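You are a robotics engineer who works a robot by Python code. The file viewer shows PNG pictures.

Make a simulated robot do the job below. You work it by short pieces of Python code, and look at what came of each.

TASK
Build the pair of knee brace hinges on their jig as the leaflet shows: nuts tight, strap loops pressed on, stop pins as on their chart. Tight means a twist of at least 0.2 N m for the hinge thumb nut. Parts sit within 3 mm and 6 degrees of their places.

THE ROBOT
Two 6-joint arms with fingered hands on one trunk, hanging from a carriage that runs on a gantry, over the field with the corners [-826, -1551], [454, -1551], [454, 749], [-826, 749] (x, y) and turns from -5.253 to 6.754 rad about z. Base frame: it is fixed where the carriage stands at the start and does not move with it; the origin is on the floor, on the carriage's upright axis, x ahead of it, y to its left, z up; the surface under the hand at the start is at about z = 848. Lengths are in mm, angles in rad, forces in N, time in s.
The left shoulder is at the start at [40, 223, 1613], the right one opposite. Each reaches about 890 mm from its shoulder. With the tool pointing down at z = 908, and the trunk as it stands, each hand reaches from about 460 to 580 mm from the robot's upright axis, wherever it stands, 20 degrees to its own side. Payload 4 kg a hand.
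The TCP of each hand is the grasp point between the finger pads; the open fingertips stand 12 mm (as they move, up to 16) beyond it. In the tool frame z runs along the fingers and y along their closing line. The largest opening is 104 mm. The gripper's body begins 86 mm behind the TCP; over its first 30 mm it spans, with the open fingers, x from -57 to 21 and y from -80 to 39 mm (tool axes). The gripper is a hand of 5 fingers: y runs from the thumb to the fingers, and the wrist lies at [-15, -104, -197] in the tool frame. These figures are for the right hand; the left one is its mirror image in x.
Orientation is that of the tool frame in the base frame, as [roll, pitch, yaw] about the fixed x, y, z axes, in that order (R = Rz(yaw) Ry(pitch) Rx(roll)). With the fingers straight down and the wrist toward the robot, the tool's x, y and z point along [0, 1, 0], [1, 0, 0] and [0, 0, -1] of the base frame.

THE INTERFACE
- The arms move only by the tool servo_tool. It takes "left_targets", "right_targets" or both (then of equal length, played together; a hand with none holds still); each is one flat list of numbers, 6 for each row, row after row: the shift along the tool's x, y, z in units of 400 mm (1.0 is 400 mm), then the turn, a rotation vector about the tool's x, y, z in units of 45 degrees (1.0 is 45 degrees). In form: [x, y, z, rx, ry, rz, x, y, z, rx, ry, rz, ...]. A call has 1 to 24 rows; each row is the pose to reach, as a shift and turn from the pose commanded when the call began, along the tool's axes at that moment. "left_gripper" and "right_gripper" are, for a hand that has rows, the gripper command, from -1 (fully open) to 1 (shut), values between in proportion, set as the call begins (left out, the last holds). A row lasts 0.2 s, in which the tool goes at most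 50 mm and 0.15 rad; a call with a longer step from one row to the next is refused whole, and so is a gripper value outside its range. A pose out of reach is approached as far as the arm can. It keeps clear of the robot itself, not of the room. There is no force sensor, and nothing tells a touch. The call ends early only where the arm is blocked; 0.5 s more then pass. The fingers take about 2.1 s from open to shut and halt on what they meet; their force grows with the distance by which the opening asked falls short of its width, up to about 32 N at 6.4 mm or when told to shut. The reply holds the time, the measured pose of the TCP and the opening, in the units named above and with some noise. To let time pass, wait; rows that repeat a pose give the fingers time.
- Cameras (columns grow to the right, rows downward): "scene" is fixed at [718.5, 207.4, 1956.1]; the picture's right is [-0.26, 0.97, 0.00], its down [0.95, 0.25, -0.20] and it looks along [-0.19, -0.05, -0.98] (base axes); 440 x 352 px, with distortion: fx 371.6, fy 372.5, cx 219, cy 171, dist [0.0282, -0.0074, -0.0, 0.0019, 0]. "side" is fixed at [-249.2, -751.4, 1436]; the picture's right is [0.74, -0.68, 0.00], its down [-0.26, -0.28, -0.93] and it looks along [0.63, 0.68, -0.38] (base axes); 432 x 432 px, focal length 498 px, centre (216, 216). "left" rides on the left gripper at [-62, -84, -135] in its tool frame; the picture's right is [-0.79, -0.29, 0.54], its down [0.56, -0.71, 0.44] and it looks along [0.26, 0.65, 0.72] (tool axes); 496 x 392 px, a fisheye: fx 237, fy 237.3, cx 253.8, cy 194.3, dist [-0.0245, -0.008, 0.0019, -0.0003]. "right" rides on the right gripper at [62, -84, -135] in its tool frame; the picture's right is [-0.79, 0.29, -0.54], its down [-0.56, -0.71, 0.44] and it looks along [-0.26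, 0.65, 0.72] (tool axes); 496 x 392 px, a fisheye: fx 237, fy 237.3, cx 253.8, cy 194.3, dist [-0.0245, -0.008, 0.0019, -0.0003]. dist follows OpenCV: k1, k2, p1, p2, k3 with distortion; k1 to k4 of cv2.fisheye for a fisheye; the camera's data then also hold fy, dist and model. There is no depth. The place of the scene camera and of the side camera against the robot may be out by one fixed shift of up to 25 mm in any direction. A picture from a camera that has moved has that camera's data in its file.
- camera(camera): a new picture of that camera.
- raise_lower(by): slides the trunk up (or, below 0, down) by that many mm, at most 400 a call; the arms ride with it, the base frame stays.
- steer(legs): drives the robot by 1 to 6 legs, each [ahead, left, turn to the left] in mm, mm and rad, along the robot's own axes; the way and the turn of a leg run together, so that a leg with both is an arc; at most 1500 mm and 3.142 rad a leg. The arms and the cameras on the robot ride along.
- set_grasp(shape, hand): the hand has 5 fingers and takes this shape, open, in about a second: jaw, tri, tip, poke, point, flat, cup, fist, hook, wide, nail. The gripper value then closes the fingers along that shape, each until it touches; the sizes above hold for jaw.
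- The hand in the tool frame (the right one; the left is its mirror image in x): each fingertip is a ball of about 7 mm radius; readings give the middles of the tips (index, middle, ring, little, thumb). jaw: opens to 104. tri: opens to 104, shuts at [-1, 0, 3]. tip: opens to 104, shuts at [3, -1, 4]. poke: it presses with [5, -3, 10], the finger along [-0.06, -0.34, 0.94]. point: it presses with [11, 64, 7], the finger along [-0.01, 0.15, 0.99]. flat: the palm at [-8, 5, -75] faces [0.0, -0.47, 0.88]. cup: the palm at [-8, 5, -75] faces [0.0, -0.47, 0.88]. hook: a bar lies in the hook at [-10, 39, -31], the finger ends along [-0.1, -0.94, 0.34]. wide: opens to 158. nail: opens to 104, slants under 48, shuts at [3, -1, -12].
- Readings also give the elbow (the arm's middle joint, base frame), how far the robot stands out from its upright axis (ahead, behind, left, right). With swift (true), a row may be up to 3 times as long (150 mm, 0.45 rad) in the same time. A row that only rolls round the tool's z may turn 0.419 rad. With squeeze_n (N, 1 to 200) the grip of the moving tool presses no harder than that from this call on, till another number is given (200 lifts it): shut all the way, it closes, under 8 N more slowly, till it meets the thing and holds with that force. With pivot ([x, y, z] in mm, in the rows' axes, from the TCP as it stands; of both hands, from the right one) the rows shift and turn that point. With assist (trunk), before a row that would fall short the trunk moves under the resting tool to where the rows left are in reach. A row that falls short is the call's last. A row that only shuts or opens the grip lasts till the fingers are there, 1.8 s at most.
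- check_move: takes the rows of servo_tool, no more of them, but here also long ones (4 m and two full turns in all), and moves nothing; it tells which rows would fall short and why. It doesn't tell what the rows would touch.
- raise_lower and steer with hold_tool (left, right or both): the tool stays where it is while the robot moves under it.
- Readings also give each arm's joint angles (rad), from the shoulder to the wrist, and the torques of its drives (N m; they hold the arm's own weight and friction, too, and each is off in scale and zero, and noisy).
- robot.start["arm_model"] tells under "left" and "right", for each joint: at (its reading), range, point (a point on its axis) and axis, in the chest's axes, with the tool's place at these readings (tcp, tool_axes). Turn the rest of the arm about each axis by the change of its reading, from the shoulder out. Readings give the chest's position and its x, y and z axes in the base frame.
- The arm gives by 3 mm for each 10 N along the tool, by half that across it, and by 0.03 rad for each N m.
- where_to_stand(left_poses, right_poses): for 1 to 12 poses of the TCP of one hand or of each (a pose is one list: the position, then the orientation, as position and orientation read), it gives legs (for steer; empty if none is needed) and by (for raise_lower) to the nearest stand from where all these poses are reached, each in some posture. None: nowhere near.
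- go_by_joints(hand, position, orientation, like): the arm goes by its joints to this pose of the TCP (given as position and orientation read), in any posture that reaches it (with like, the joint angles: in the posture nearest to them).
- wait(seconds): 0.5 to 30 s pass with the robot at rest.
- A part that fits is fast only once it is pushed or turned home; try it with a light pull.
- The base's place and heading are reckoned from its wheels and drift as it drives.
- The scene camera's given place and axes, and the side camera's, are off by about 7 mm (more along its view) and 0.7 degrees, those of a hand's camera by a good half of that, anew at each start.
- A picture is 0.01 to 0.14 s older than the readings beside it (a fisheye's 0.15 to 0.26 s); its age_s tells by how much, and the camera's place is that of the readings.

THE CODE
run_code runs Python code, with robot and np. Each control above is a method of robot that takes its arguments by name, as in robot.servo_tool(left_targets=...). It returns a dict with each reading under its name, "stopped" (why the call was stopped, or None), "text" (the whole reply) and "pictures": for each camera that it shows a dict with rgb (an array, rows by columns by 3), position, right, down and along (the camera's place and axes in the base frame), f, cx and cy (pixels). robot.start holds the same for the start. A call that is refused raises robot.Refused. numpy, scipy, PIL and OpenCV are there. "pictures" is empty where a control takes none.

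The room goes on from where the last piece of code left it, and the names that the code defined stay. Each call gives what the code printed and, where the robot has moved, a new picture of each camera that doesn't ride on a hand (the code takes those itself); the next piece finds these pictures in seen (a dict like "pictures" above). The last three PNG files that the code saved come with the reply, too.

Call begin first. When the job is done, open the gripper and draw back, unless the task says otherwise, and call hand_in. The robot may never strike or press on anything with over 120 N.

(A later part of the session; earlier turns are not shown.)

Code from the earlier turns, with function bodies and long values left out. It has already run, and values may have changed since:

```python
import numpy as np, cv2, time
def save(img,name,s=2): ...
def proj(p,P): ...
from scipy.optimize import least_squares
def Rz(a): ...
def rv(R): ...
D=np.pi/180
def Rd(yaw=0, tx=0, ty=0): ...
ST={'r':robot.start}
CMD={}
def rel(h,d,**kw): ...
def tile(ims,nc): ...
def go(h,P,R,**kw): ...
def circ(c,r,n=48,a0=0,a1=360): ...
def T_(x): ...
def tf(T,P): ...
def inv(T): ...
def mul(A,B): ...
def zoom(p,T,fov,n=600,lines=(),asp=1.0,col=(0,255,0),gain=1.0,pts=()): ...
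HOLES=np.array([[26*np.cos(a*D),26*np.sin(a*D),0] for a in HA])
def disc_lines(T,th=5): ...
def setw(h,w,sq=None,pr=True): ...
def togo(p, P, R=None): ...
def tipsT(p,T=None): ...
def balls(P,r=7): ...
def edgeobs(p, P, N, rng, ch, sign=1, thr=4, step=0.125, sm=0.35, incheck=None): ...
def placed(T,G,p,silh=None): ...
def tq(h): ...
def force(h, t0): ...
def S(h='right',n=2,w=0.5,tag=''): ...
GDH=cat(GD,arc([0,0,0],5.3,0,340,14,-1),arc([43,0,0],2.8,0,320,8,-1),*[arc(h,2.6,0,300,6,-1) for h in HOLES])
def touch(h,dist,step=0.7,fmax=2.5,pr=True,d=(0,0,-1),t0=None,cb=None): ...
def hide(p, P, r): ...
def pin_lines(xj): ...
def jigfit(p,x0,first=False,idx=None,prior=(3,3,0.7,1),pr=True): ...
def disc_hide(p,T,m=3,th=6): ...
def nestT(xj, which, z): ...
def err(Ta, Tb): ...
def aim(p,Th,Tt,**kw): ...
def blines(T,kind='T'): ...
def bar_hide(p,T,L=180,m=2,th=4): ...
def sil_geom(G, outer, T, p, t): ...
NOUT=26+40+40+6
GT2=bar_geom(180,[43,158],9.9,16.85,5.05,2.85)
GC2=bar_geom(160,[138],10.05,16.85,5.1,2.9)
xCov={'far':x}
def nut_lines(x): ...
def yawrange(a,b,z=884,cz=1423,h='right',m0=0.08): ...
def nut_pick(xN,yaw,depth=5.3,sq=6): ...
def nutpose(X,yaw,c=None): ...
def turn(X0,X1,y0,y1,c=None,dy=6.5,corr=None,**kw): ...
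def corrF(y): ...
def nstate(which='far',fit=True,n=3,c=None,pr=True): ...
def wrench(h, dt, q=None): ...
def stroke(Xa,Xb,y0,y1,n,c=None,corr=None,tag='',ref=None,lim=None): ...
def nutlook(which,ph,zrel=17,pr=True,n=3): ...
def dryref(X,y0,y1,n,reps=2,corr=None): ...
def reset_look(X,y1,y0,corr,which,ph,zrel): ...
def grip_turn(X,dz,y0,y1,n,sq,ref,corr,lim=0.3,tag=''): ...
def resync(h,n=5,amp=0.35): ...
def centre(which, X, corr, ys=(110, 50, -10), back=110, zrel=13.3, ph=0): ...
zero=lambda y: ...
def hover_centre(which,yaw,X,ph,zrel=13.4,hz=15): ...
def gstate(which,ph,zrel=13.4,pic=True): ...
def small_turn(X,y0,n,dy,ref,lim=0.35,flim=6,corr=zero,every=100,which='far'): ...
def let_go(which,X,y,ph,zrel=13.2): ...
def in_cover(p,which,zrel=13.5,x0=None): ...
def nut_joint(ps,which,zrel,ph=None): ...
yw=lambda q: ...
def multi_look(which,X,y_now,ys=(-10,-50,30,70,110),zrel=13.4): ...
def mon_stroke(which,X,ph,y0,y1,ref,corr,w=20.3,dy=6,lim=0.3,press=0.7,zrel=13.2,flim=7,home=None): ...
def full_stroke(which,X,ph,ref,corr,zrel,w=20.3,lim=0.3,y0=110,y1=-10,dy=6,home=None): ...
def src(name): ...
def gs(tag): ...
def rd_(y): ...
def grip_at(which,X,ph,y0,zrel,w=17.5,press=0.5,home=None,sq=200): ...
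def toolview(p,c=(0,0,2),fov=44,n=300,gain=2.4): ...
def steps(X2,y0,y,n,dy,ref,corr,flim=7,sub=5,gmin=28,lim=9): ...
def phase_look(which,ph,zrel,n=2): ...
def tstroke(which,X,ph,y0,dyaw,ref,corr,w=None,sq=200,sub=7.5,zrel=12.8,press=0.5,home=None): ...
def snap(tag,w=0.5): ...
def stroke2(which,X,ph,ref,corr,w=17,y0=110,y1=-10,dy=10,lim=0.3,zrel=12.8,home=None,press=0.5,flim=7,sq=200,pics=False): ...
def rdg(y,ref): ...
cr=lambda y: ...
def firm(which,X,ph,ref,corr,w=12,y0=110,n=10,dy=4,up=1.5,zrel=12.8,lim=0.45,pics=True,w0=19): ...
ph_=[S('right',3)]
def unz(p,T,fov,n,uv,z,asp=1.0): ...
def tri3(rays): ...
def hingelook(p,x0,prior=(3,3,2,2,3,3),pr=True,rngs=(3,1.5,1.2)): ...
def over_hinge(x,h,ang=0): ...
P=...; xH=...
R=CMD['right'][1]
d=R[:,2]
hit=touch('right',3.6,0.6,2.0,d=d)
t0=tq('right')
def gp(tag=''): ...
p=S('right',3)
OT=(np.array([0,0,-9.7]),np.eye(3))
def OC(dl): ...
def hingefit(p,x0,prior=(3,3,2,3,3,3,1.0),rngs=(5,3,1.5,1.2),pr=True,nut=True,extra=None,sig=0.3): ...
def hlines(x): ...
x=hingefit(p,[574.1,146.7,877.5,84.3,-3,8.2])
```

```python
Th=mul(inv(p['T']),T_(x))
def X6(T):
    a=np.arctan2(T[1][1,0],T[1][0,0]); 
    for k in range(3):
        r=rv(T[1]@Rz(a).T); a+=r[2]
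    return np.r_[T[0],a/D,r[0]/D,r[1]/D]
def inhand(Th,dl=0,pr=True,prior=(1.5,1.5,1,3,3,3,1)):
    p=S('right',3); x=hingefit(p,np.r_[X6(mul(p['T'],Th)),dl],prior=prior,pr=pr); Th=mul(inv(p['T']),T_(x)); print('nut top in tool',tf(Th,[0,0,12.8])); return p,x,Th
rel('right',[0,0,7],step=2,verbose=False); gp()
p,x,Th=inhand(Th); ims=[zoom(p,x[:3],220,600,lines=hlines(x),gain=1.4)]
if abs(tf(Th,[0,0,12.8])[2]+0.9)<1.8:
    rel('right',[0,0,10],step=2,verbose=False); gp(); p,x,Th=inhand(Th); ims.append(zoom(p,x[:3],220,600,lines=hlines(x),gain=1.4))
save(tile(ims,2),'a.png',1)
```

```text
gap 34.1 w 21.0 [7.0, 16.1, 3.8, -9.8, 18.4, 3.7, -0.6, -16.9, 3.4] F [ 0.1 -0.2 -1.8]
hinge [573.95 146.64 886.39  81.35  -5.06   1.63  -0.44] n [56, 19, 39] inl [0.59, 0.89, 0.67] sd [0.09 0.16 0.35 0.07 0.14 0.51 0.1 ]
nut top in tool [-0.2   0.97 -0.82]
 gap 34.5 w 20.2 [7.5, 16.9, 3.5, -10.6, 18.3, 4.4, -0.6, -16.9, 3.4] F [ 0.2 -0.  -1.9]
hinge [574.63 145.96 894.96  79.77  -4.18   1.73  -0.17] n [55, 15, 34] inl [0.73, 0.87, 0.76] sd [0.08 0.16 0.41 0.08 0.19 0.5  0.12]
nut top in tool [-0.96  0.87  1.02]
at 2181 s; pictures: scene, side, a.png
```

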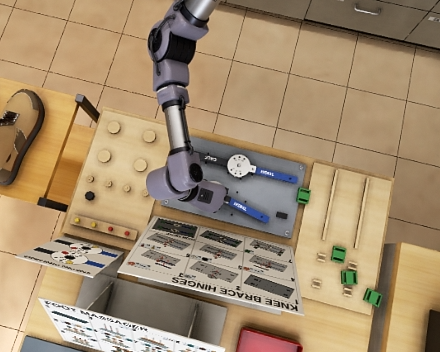

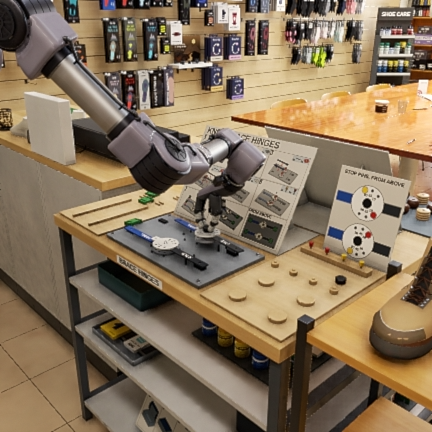

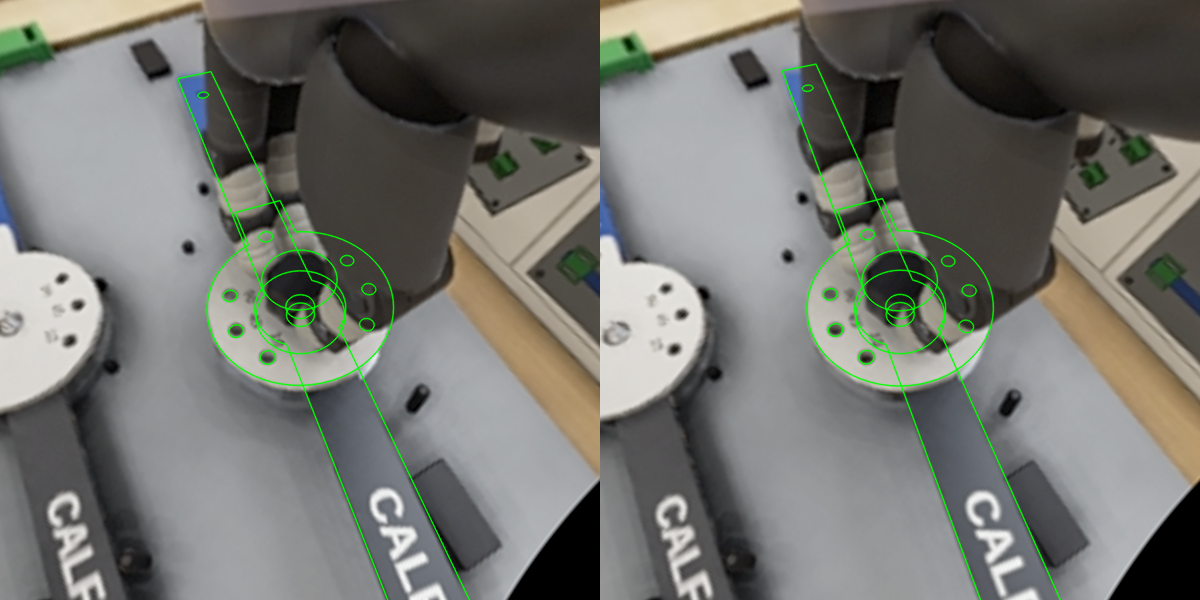

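```python
def hj(Th,xj,pr=True):
    p=S('right',2,0.5); x=hingefit(p,np.r_[X6(mul(p['T'],Th)),0],prior=(1.5,1.5,0.7,3,3,3,0.3),pr=False); Th=mul(inv(p['T']),T_(x))
    q=dict(p); T=T_(x); disc_hide(q,T,m=3,th=22); bar_hide(q,mul(T,OT),th=5); bar_hide(q,mul(T,OC(0)),L=160,th=5)
    Tn=nestT(xj,'near',21.8); disc_hide(q,Tn,m=1,th=18); bar_hide(q,mul(Tn,OT),th=5)
    xj2,ob=jigfit(q,xj,prior=(2,2,0.5,0.15),pr=False)
    e=err(T,nestT(xj2,'far',21.8)); print('err',e,'jig',xj2[:4],'n',ob[2].sum(),'nut z',tf(Th,[0,0,12.8]))
    return p,x,Th,xj2,e
xj=np.array([529.0,199.9,851.4,0.08,0,0])
Tt=nestT(xj,'far',21.8+19); P,R=aim(p,Th,Tt); go('right',P,R,step=12,rstep=0.06,verbose=False); gp()
p,x,Th,xj2,e=hj(Th,xj)
save(zoom(p,x[:3]-[20,0,10],280,900,lines=hlines(x)+pin_lines(xj2),gain=1.4),'a.png',1)
```

```text
gap 35.2 w 19.1 [6.9, 17.2, 3.7, -9.8, 16.9, 4.3, 0.1, -18.2, 2.9] F [ 0.7 -1.6  0. ]
err [ 1.32  0.22 19.05  1.17  0.86 -1.68] jig [529.06 200.22 851.55   0.04] n 50 nut z [-1.2  -0.04  0.54]
at 2184 s; pictures: scene, side, a.png
```

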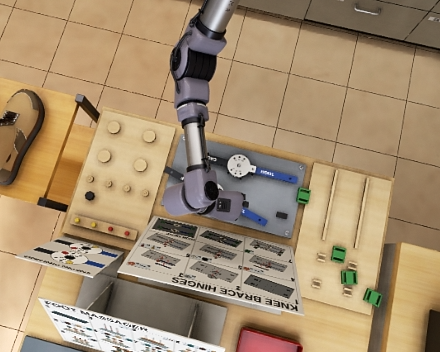

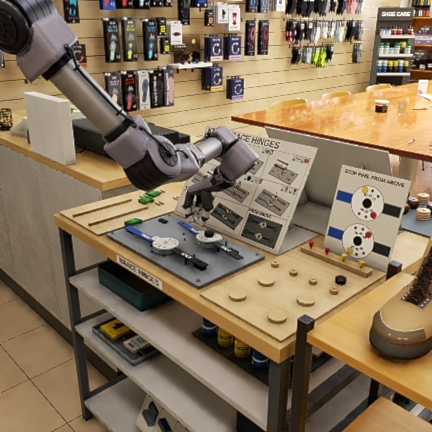

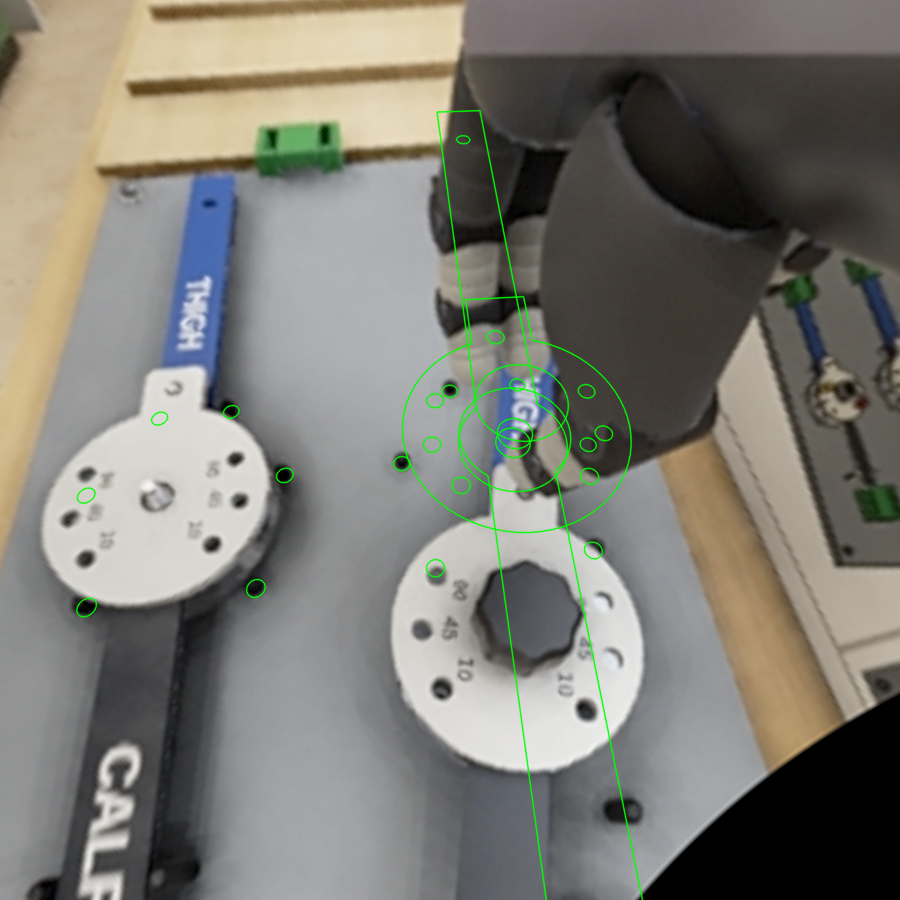

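```python
setw('right',38,sq=200,pr=False); rel('right',[0,0,15],step=6,verbose=False)
Xh=np.array([578,147,925.]); y0=yawnow=100; go('right',*nutpose(Xh,y0),step=12,verbose=False); ph_=[S('right',3)]
turn(Xh,Xh,100,50); ph_.append(S('right',3)); turn(Xh,Xh,50,0); ph_.append(S('right',3)); turn(Xh,Xh,0,-50); ph_.append(S('right',3))
save(tile([zoom(q,[580,150,865],240,600,gain=1.4,asp=0.75) for q in ph_],2),'a.png',1)
```

```text
at 2196 s; pictures: scene, side, a.png
```

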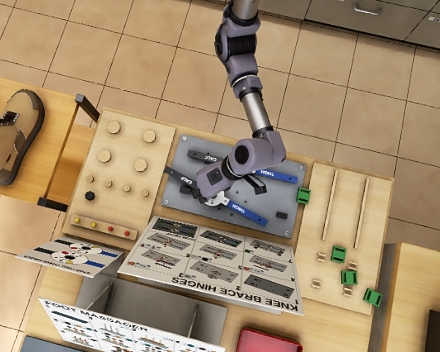

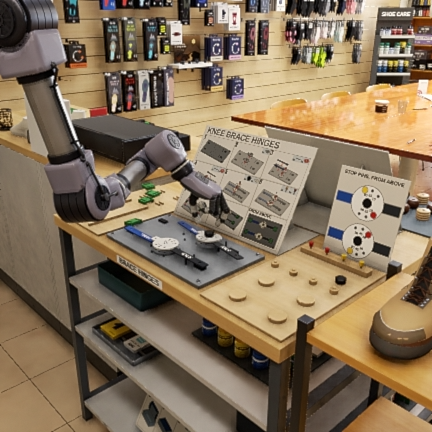

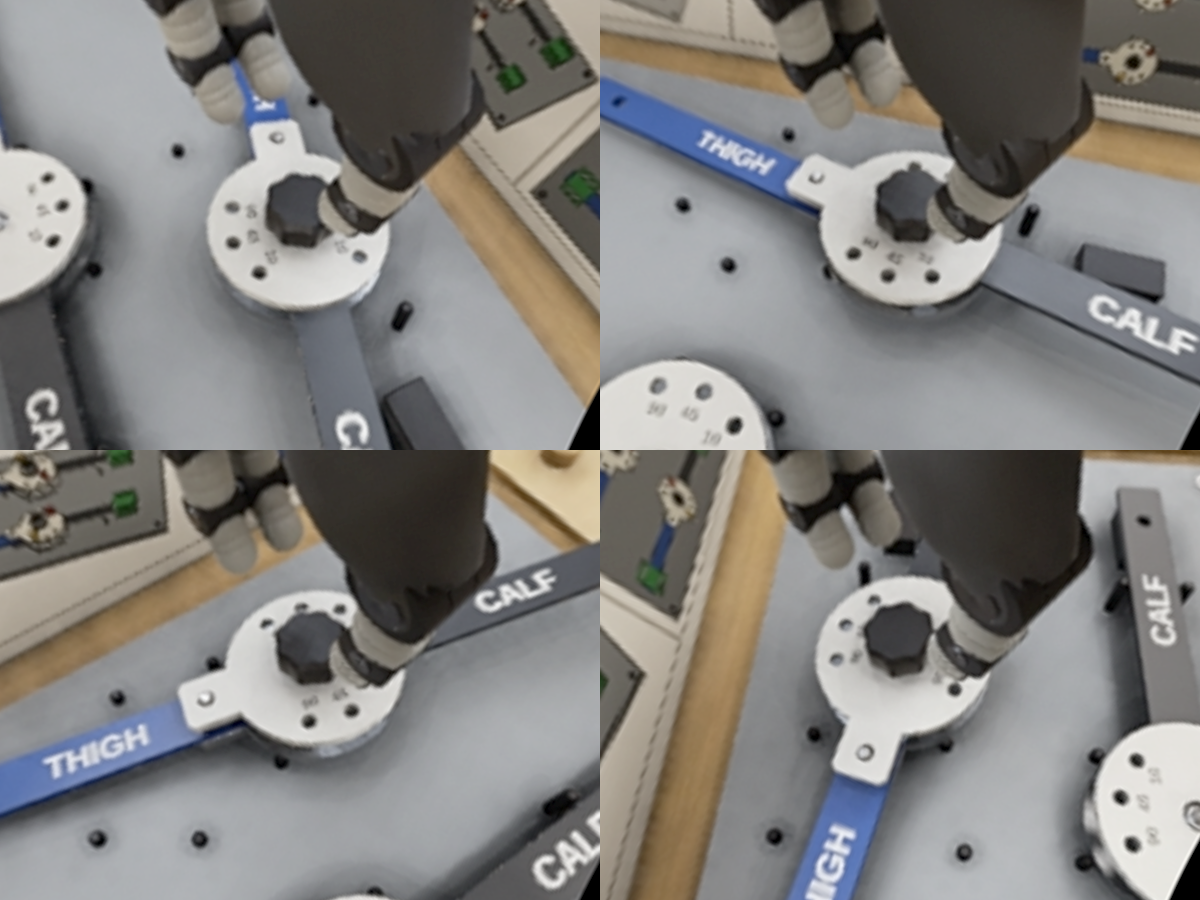

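```python
obs={'tab':[(277,137),(217,176),(205,248),(264,302)],'n90':[(233,207),(253,253),(309,271),(354,239)],'n45':[(233,242),(288,275),(351,260),None],'n10':[(259,272),(332,276),None,None],'f90':[None,None,(267,173),(237,209)],'f45':[None,None,(302,158),(246,175)]}
pts={k:tri3([unz(q,[580,150,865],240,600,u,0,0.75) for q,u in zip(ph_,v) if u]) for k,v in obs.items()}; print(pts)
Mo={'tab':[43,0,0],'n90':HOLES[0],'n45':HOLES[1],'n10':HOLES[2],'f90':HOLES[3],'f45':HOLES[4]}
s=least_squares(lambda y:np.concatenate([tf(T_(y),Mo[k])-pts[k][0] for k in Mo]),[580,145,877,76,-3,8]); print(s.x)
xs=[hingefit(q,s.x) for q in ph_]; xH=np.mean(xs,0); print(xH)
save(tile([zoom(q,[580,150,865],260,600,lines=hlines(x_),gain=1.4,asp=0.75) for q,x_ in zip(ph_,xs)],2),'a.png',1)
```

```text
{'tab': (array([588.47, 187.  , 873.34]), [0.8, 0.3, 0.5, 1.3]), 'n90': (array([557.85, 161.43, 877.35]), [0.5, 0.2, 0.8, 1.2]), 'n45': (array([551.7 , 146.95, 879.19]), [0.2, 0.5, 0.4]), 'n10': (array([555.13, 131.5 , 880.7 ]), [0.1, 0.1]), 'f90': (array([604.45, 149.14, 871.7 ]), [0.4, 0.4]), 'f45': (array([603.04, 132.78, 870.98]), [0.5, 0.5])}
[578.15 144.64 875.49  75.36  -1.38   9.  ]
hinge [577.29 145.16 877.44  76.24  -2.86   5.23   0.34] n [104, 2, 51] inl [0.74, 1.0, 0.78] sd [0.07 0.09 0.18 0.12 0.17 0.36 0.13]
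hinge [577.64 145.07 876.46  76.07  -2.45   5.6    0.67] n [89, 77, 27] inl [0.79, 0.81, 0.93] sd [0.17 0.08 0.34 0.07 0.1  0.26 0.1 ]
hinge [577.04 145.62 877.    75.85  -2.27   5.88   0.58] n [99, 78, 66] inl [0.78, 0.77, 0.94] sd [0.09 0.07 0.15 0.05 0.07 0.19 0.07]
hinge [579.24 145.03 876.7   76.18  -2.77   4.71  -0.88] n [105, 71, 2] inl [0.78, 0.96, 0.5] sd [0.06 0.11 0.23 0.06 0.12 0.37 0.34]
[577.8  145.22 876.9   76.09  -2.59   5.36   0.18]
at 2196 s; pictures: a.png
```

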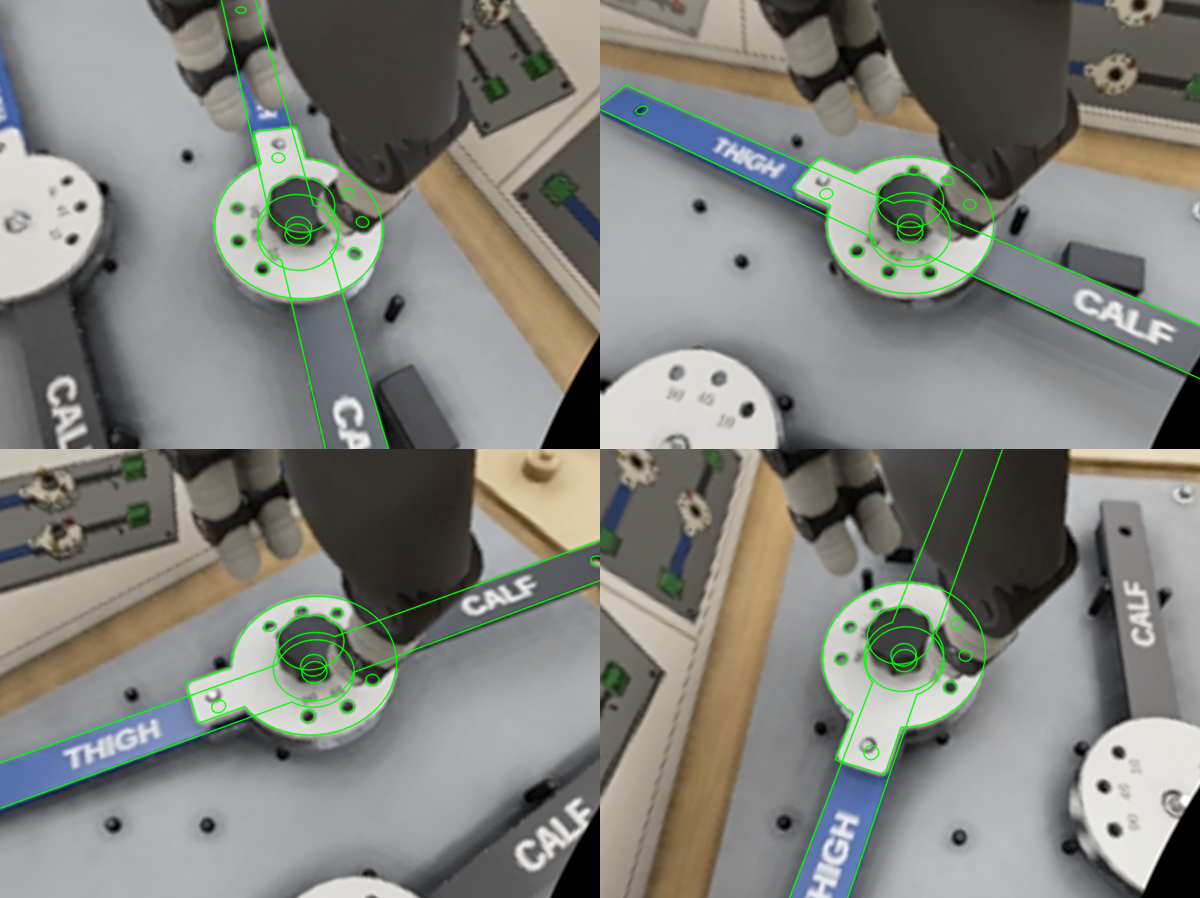

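```python
def rim_pose(x,h):
    T=T_(x); R=T[1]@Rd(-94,-1.3); return tf(T,[0,0,-9.4+h])-R@np.array([-1.0,0,3.5]),R
turn(Xh,Xh,-50,-18); setw('right',80,sq=200); resync('right')
P,R=rim_pose(xH,40); go('right',P,R,step=8,verbose=False); Pcs=[]
for h in (26,22,20):
    p=S('right',3); x=hingefit(p,xH,prior=(3,3,1.0,1,.5,.7,.3)); P,R=rim_pose(np.r_[x[:3],xH[3:]],h); Pc,_=togo(p,P,R); print(Pc-P); go('right',Pc,R,step=5,verbose=False)
p=S('right',3); x=hingefit(p,xH,prior=(3,3,1.0,1,.5,.7,.3)); print('cover centre in tool',tf(inv(p['T']),x[:3]))
save(zoom(p,x[:3],150,700,lines=hlines(x)[:8]+balls(tipsT(p)[[0,1,4]]),gain=1.4),'a.png',1)
```

```text
right w 80.1 idx [ 9.5 46.6  4.1] mid [-9.2 46.3  3.5] thumb [ -0.7 -48.1   3.4]
resync [0.54 0.83 0.47] [-0.3   0.38 -0.04]
hinge [578.23 145.   877.3   76.01  -2.4    5.5    0.54] n [103, 80, 9] inl [0.74, 0.84, 1.0] sd [0.07 0.07 0.15 0.05 0.07 0.21 0.08]
[ 0.63 -1.07 -0.31]
hinge [577.52 145.11 876.23  76.    -2.32   5.67   0.62] n [97, 80, 11] inl [0.74, 0.7, 1.0] sd [0.07 0.08 0.16 0.05 0.07 0.19 0.07]
[ 0.3  -0.45  0.61]
hinge [578.37 144.92 876.88  75.97  -2.33   5.87   0.61] n [95, 80, 10] inl [0.74, 0.69, 1.0] sd [0.07 0.07 0.15 0.05 0.06 0.18 0.08]
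[ 0.31 -0.22  0.03]
hinge [579.05 145.14 876.45  75.88  -2.31   5.81   0.63] n [92, 81, 11] inl [0.75, 0.67, 1.0] sd [0.07 0.08 0.16 0.05 0.06 0.18 0.08]
cover centre in tool [-1.53 -0.48 14.26]
at 2207 s; pictures: scene, side, a.png
```

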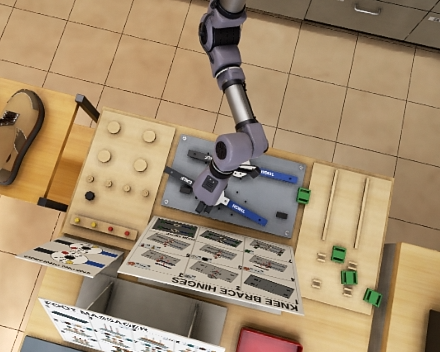

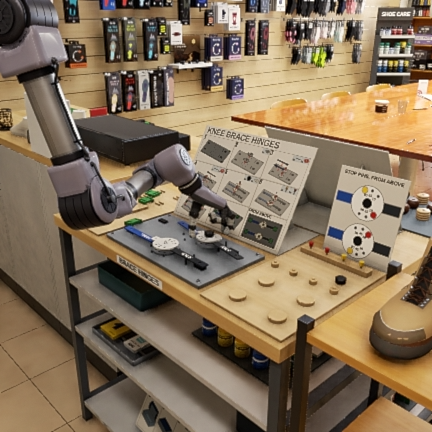

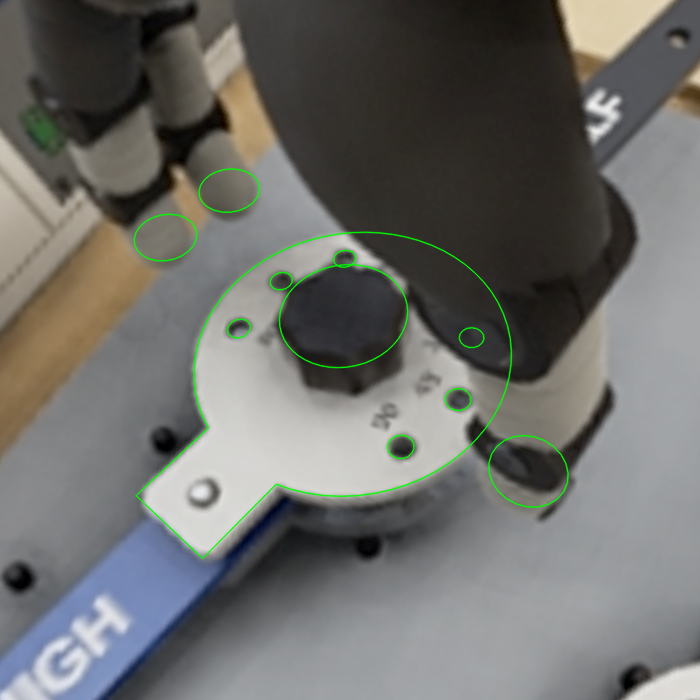

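```python
R=CMD['right'][1]; d=R[:,2]
rel('right',d*15-R[:,0]*0.9,step=3,verbose=False); hit=touch('right',5,0.7,2.0,d=d)
if hit: rel('right',-d*1.5,verbose=False)
t0=tq('right'); ims=[]
for w in (68,62,57):
    setw('right',w,sq=8,pr=False); gp(w)
p=S('right',3); x=hingefit(p,xH,prior=(3,3,1.5,3,2,2,.3)); Th=mul(inv(p['T']),T_(x)); print('cover centre in tool',Th[0])
save(zoom(p,x[:3],170,800,lines=hlines(x)[:8]+balls(tipsT(p)[[0,1,4]]),gain=1.4),'a.png',1)
```

```text
touch 875.3:-0.7 874.6:-1.6 873.9:-1.9 873.2:-0.7 872.5:-1.0 871.8:-1.5 871.1:0.8 F [0.05 0.09 0.77] read [577.9 145.2 872.3] 
68 gap 83.3 w 68.5 [8.7, 40.4, 4.9, -9.9, 42.1, 4.1, 0.0, -42.1, 3.2] F [ 0.6 -0.4 -1.2]
62 gap 76.3 w 62.2 [8.9, 38.1, 3.8, -10.5, 36.7, 4.2, -0.2, -38.9, 3.0] F [-0.6  0.6 -0.6]
57 gap 75.8 w 62.0 [9.2, 36.4, 4.1, -10.5, 36.7, 4.2, -1.3, -39.2, 3.1] F [-0.1 -0.2 -1.9]
hinge [580.36 143.78 876.76  75.95  -2.52   4.96   0.34] n [60, 82, 13] inl [0.75, 0.6, 0.92] sd [0.08 0.07 0.14 0.07 0.07 0.25 0.09]
cover centre in tool [-0.55  1.3  -6.27]
at 2216 s; pictures: scene, side, a.png
```

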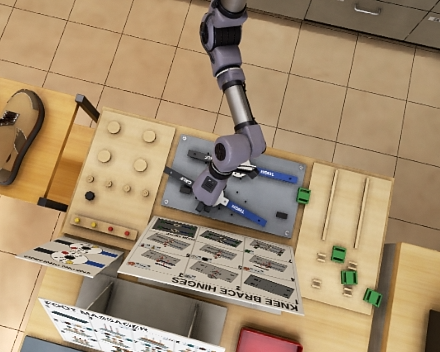

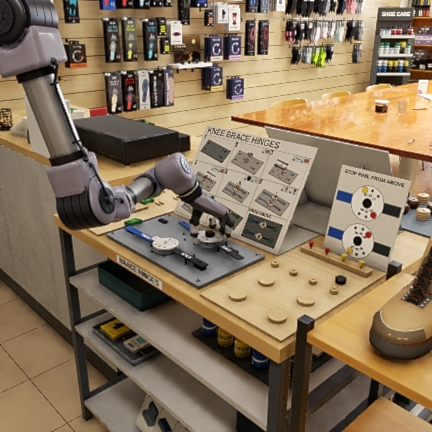

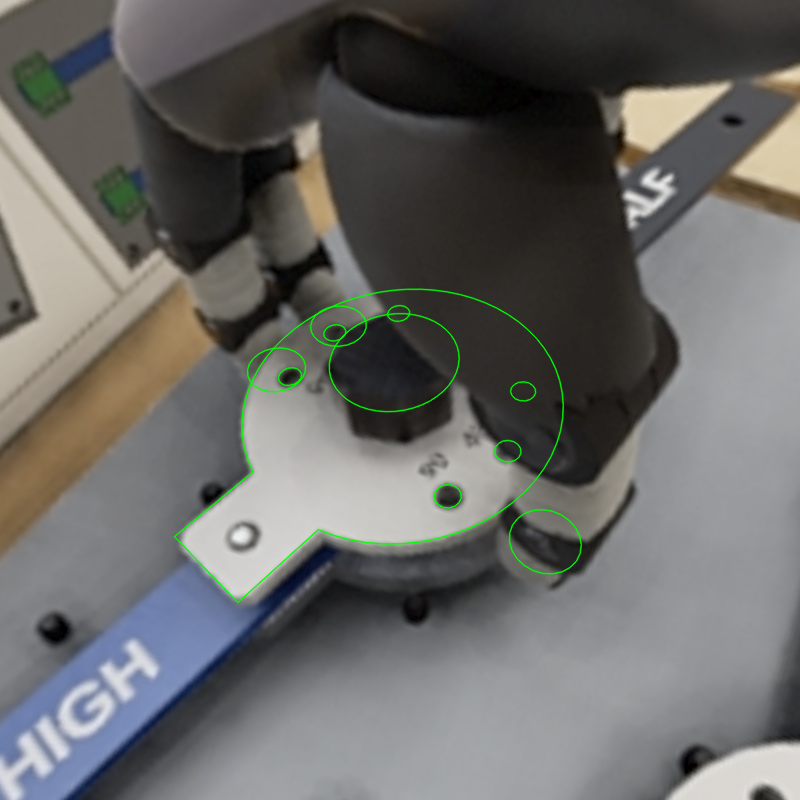

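```python
rel('right',[0,0,7],step=2,verbose=False); gp()
p,x,Th2=inhand(Th); print(err(Th2,Th)); ims=[zoom(p,x[:3],220,600,lines=hlines(x),gain=1.4)]
if np.linalg.norm(err(Th2,Th)[:3])<3:
    rel('right',[0,0,10],step=2,verbose=False); gp(); p,x,Th3=inhand(Th2); print(err(Th3,Th2)); ims.append(zoom(p,x[:3],220,600,lines=hlines(x),gain=1.4)); Th=Th3
save(tile(ims,2),'a.png',1)
```

```text
gap 75.3 w 61.9 [9.2, 36.4, 4.1, -10.5, 36.7, 4.2, 0.1, -38.8, 3.6] F [-0.1  0.1 -1.9]
hinge [579.95 143.56 884.26  75.21  -2.5    5.25   0.49] n [59, 82, 14] inl [0.8, 0.73, 0.93] sd [0.08 0.07 0.12 0.07 0.08 0.26 0.1 ]
nut top in tool [ -0.43   1.61 -18.82]
[ 0.1  -0.    0.24  0.34 -0.03  0.72]
 gap 75.3 w 61.9 [9.2, 36.4, 4.1, -10.5, 36.7, 4.2, 0.1, -38.8, 3.6] F [-0.1  0.2 -1.9]
hinge [578.67 144.07 892.5   75.28  -2.53   4.92   0.47] n [59, 82, 15] inl [0.8, 0.84, 0.73] sd [0.08 0.07 0.12 0.06 0.07 0.24 0.11]
nut top in tool [ -0.46   1.63 -18.74]
[-0.01  0.1   0.08 -0.39  0.1  -0.03]
at 2219 s; pictures: scene, side, a.png
```

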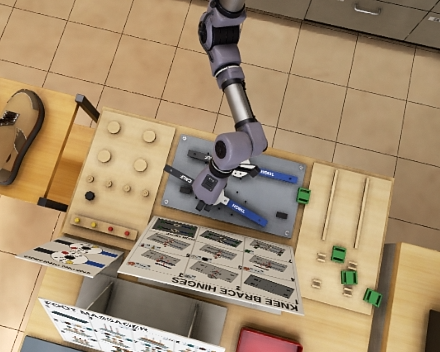

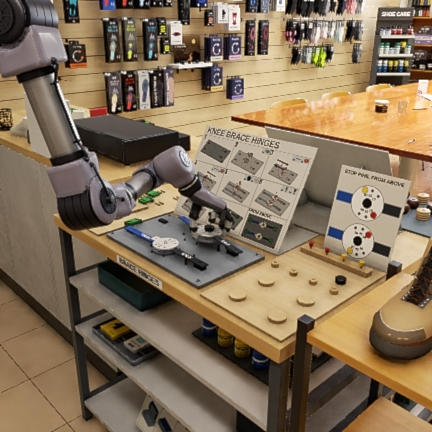

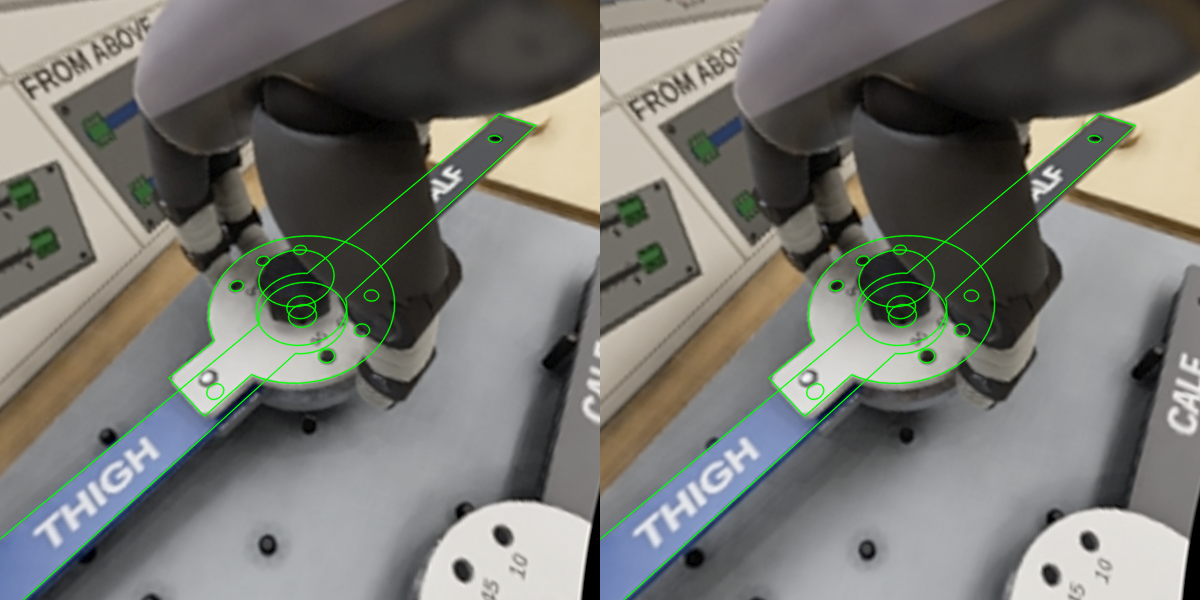

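```python
Tt=nestT(xj,'far',21.8+20); P,R=aim(p,Th,Tt); go('right',P,R,step=10,rstep=0.05,verbose=False); gp(); resync('right')
p,x,Th,xj2,e=hj(Th,xj)
P,R=aim(p,Th,nestT(xj2,'far',21.8+17)); go('right',P,R,step=3,verbose=False)
p,x,Th,xj2,e=hj(Th,xj2); print(x)
save(zoom(p,x[:3]-[20,0,10],300,1000,lines=hlines(x)+pin_lines(xj2),gain=1.4,asp=0.8),'a.png',1)
ps_=robot.camera(camera='side')['pictures']['side']; save(zoom(ps_,[560,180,860],400,1000,asp=0.6),'c.png',1)
```

```text
gap 75.3 w 61.9 [9.2, 36.4, 4.1, -10.5, 36.7, 4.2, 0.1, -38.8, 3.6] F [-2.3 -1.  -1. ]
resync [-0.47 -0.03 -0.4 ] [-0.04 -0.02  0.14]
err [ 0.21  0.11 20.24 -0.35  0.32  0.06] jig [530.04 199.85 851.72   0.03] n 45 nut z [ -0.53   1.67 -18.84]
err [ 0.3  -0.06 16.92 -0.22  0.16  0.09] jig [529.02 200.18 851.6    0.09] n 50 nut z [ -0.47   1.87 -18.49]
[585.21 200.21 889.21  90.18  -0.22   0.16   0.24]
at 2225 s; pictures: scene, side, a.png, c.png
```

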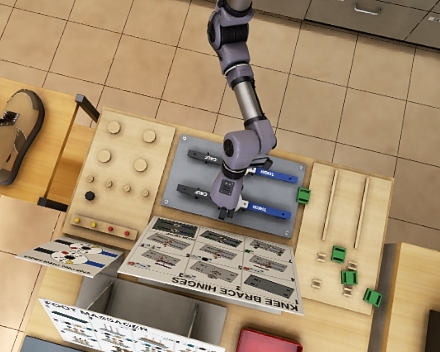

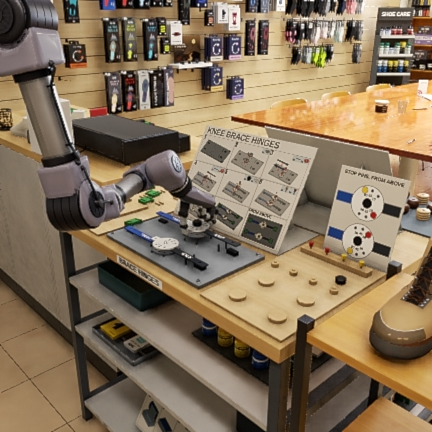

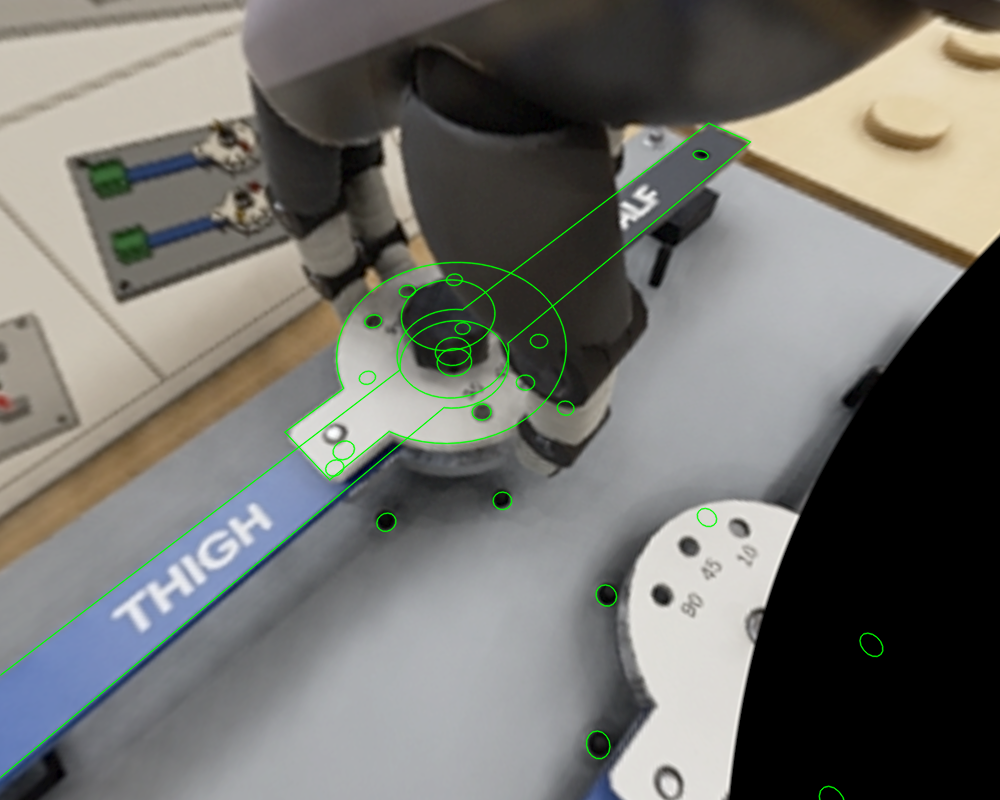

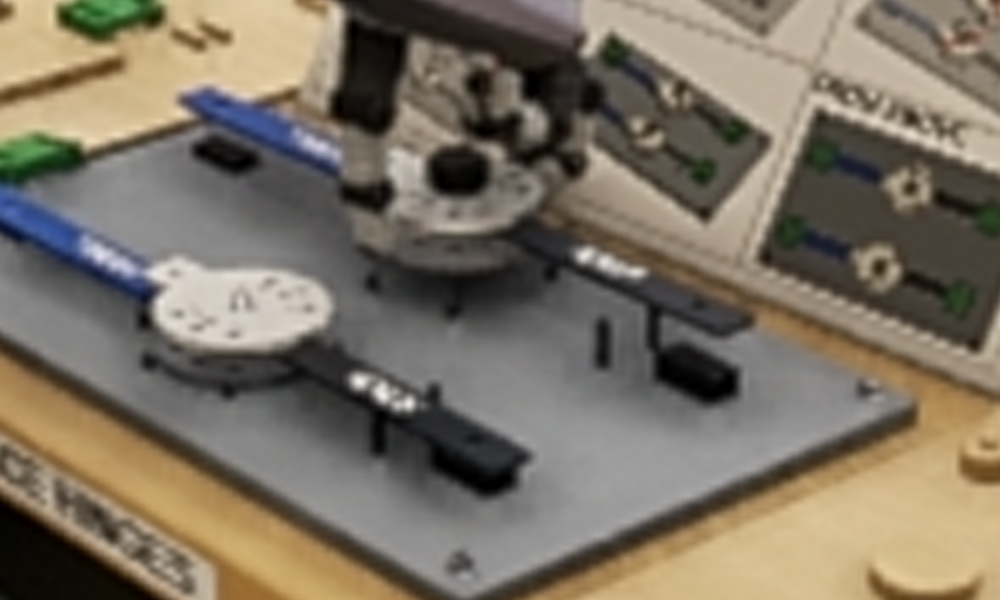

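```python
for hgt in (11,7):
    P,R=aim(p,Th,nestT(xj2,'far',21.8+e[2])); go('right',P+[0,0.2,0],R,step=3,verbose=False)
    hit=touch('right',e[2]-hgt,1.0,2.5); p,x,Th,xj2,e=hj(Th,xj2); gp()
    if hit or np.abs(e[3:]).max()>1.0: break
else:
    P,R=aim(p,Th,nestT(xj2,'far',21.8+e[2])); go('right',P+[0,0.2,0],R,step=3,verbose=False)
    hit=touch('right',e[2]+2.5,0.7,2.5); p,x,Th,xj2,e=hj(Th,xj2); gp()
save(zoom(p,x[:3]-[20,0,10],240,1000,lines=hlines(x)[:8]+pin_lines(xj2),gain=1.4,asp=0.8),'a.png',1)
ps_=robot.camera(camera='side')['pictures']['side']; save(zoom(ps_,[560,180,860],400,1000,asp=0.6),'c.png',1)
```

```text
touch 883.0:1.0 882.0:-0.7 881.0:-1.8 880.0:0.4 879.0:-0.7 878.0:0.8 F [-0.44 -0.08  0.84] read [584.6 199.9 879.2] 
err [-0.18 -0.69 11.8   0.08 -0.05 -0.51] jig [529.66 199.64 851.28   0.16] n 44 nut z [ -0.42   1.65 -19.05]
 gap 76.2 w 62.2 [8.9, 37.8, 3.5, -10.5, 36.7, 4.2, 0.1, -39.0, 2.8] F [ 0.9 -1.4 -3.3]
touch 877.0:-0.5 876.0:-0.3 875.0:0.3 874.0:0.8 873.0:-0.8 F [ 0.83  0.21 -0.85] read [585.  200.6 873.2] 
err [1.07 0.48 6.81 0.33 0.06 0.13] jig [529.59 199.99 851.83   0.11] n 39 nut z [ -0.51   1.76 -18.74]
 gap 76.2 w 62.2 [8.9, 37.8, 3.5, -10.5, 36.7, 4.2, 0.1, -39.0, 2.8] F [ 1.3 -1.6 -3.5]
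touch 872.3:-1.2 871.6:-0.2 870.9:0.2 870.2:1.2 869.5:-0.2 868.8:-0.8 868.1:0.4 867.4:0.6 866.7:-0.5 866.0:0.4 865.3:0.8 864.6:0.1 863.9:3.1 F [ 0.01 -0.58  3.06] read [584.7 200.5 865.7] 
err [ 0.08  0.84 -0.46  0.01  0.13  0.31] jig [529.37 199.5  852.42  -0.03] n 24 nut z [ -0.45   1.59 -19.47]
 gap 75.5 w 59.6 [9.0, 36.7, 4.3, -10.4, 36.1, 3.6, -0.7, -39.1, 3.0] F [ 0.4 -1.6  1. ]
at 2241 s; pictures: scene, side, a.png, c.png
```

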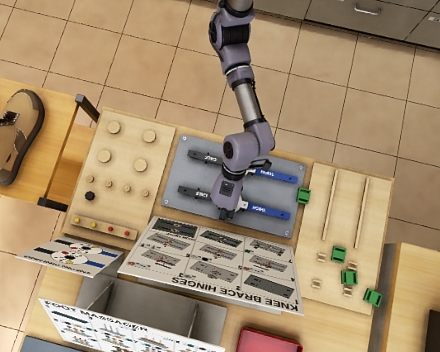

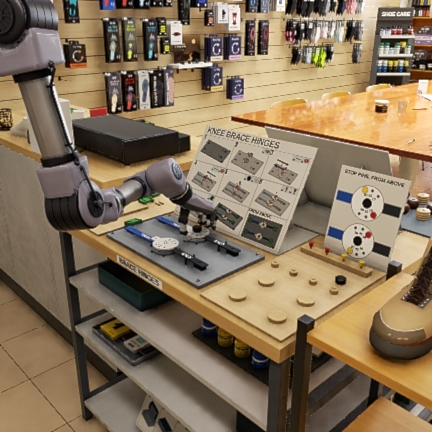

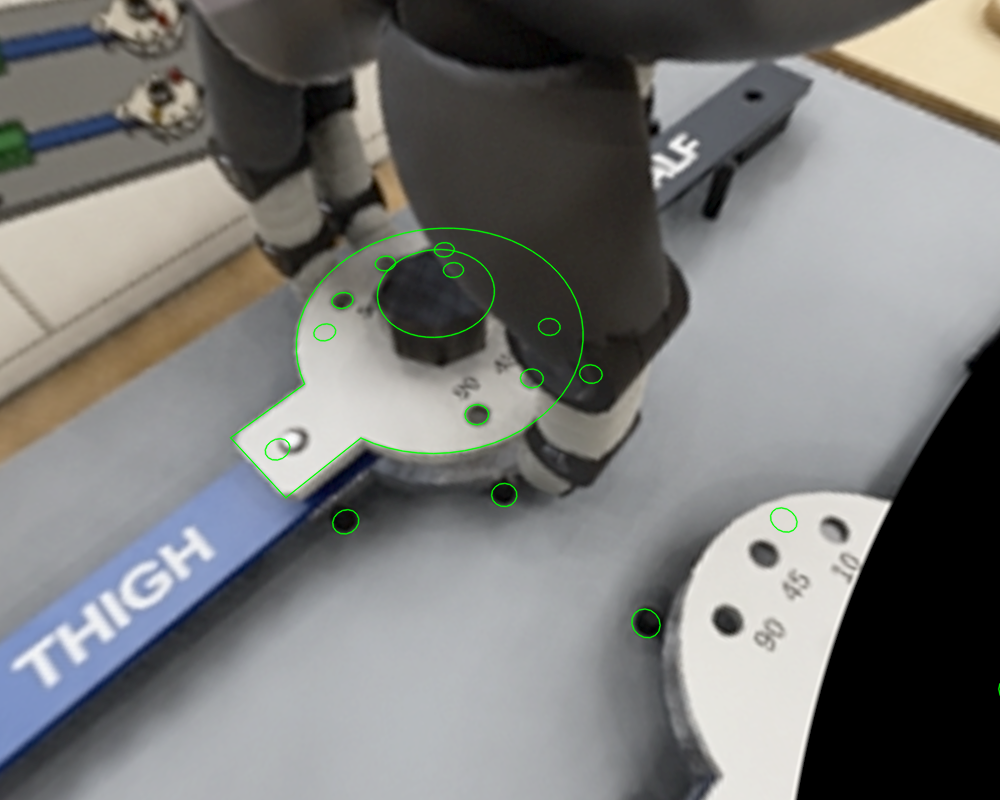

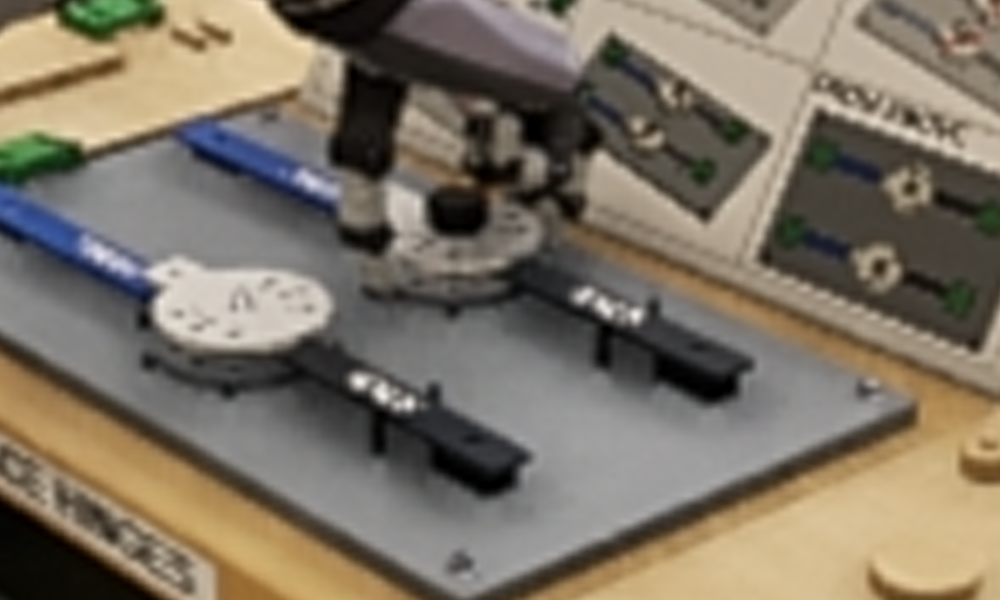

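```python
rel('right',[0,-0.3,0.8],verbose=False)
setw('right',66,pr=False); gp(); setw('right',78,sq=200,pr=False); gp()
rel('right',[0,0,45],step=5,verbose=False)
setw('right',38,pr=False)
def survey(p,xj,pr=True,nuts=(True,False)):
    q=dict(p); out={}
    for which,nut in zip(('far','near'),nuts):
        Tn=nestT(xj,which,21.8); x=hingefit(p,X6(Tn),prior=(3,3,0.7,2,1,1,1),pr=False,nut=nut); out[which]=x; T=T_(x); disc_hide(q,T,m=1,th=18); bar_hide(q,mul(T,OT),th=5)
    xj2,ob=jigfit(q,xj,prior=(2,2,0.5,0.15),pr=False)
    for which in out: print(which,out[which],'err',err(T_(out[which]),nestT(xj2,which,21.8)))
    print('jig',xj2[:4],ob[2].sum()); return out,xj2
go('right',np.array([590,190,935.]),Rd(35),step=12,verbose=False); p=S('right',3); out,xj2=survey(p,xj)
im1=zoom(p,[540,200,865],300,700,lines=hlines(out['far'])+hlines(out['near'])+pin_lines(xj2),gain=1.3)
go('right',np.array([590,200,935.]),Rd(85),step=12,verbose=False); p=S('right',3); out,xj2=survey(p,xj)
im2=zoom(p,[540,200,865],300,700,lines=hlines(out['far'])+hlines(out['near'])+pin_lines(xj2),gain=1.3)
save(tile([im1,im2],2),'a.png',1); xCov['far']=out['far'][:6].copy(); xCov['far'][4:]=0
p,x,xn=nutlook('far',40,12.8)
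```

```text
gap 80.4 w 65.2 [8.9, 38.7, 4.0, -10.3, 40.4, 3.2, -0.7, -40.9, 2.2] F [ 0.3 -1.  -1.3]
 gap 92.7 w 75.8 [9.7, 45.6, 4.2, -9.9, 46.1, 3.0, -0.4, -46.8, 2.3] F [ 0.2 -1.5 -0.9]
far [584.4  201.51 872.5   90.3   -0.17  -0.41   0.21] err [-0.59  0.85 -0.03 -0.17 -0.41  0.32]
near [473.77 199.85 872.72  90.49   0.11   0.6    1.35] err [ 0.57 -0.84  0.19  0.11  0.6   0.5 ]
jig [529.09 200.68 851.83  -0.02] 67
far [583.19 200.14 872.76  90.32  -0.44   0.11   0.27] err [-0.77  0.46  0.57 -0.44  0.11  0.34]
near [472.92 198.87 872.26  90.71   0.02   0.52  -0.38] err [ 0.75 -0.83  0.08  0.02  0.52  0.73]
jig [528.07 199.69 851.48  -0.02] 78
nut-cover [ 0.14 -0.07 13.65] phase 6.2 res 0.16 n 39 cover [583.16 200.14 872.76  90.65  -0.26   0.31]
at 2254 s; pictures: scene, side, a.png
```

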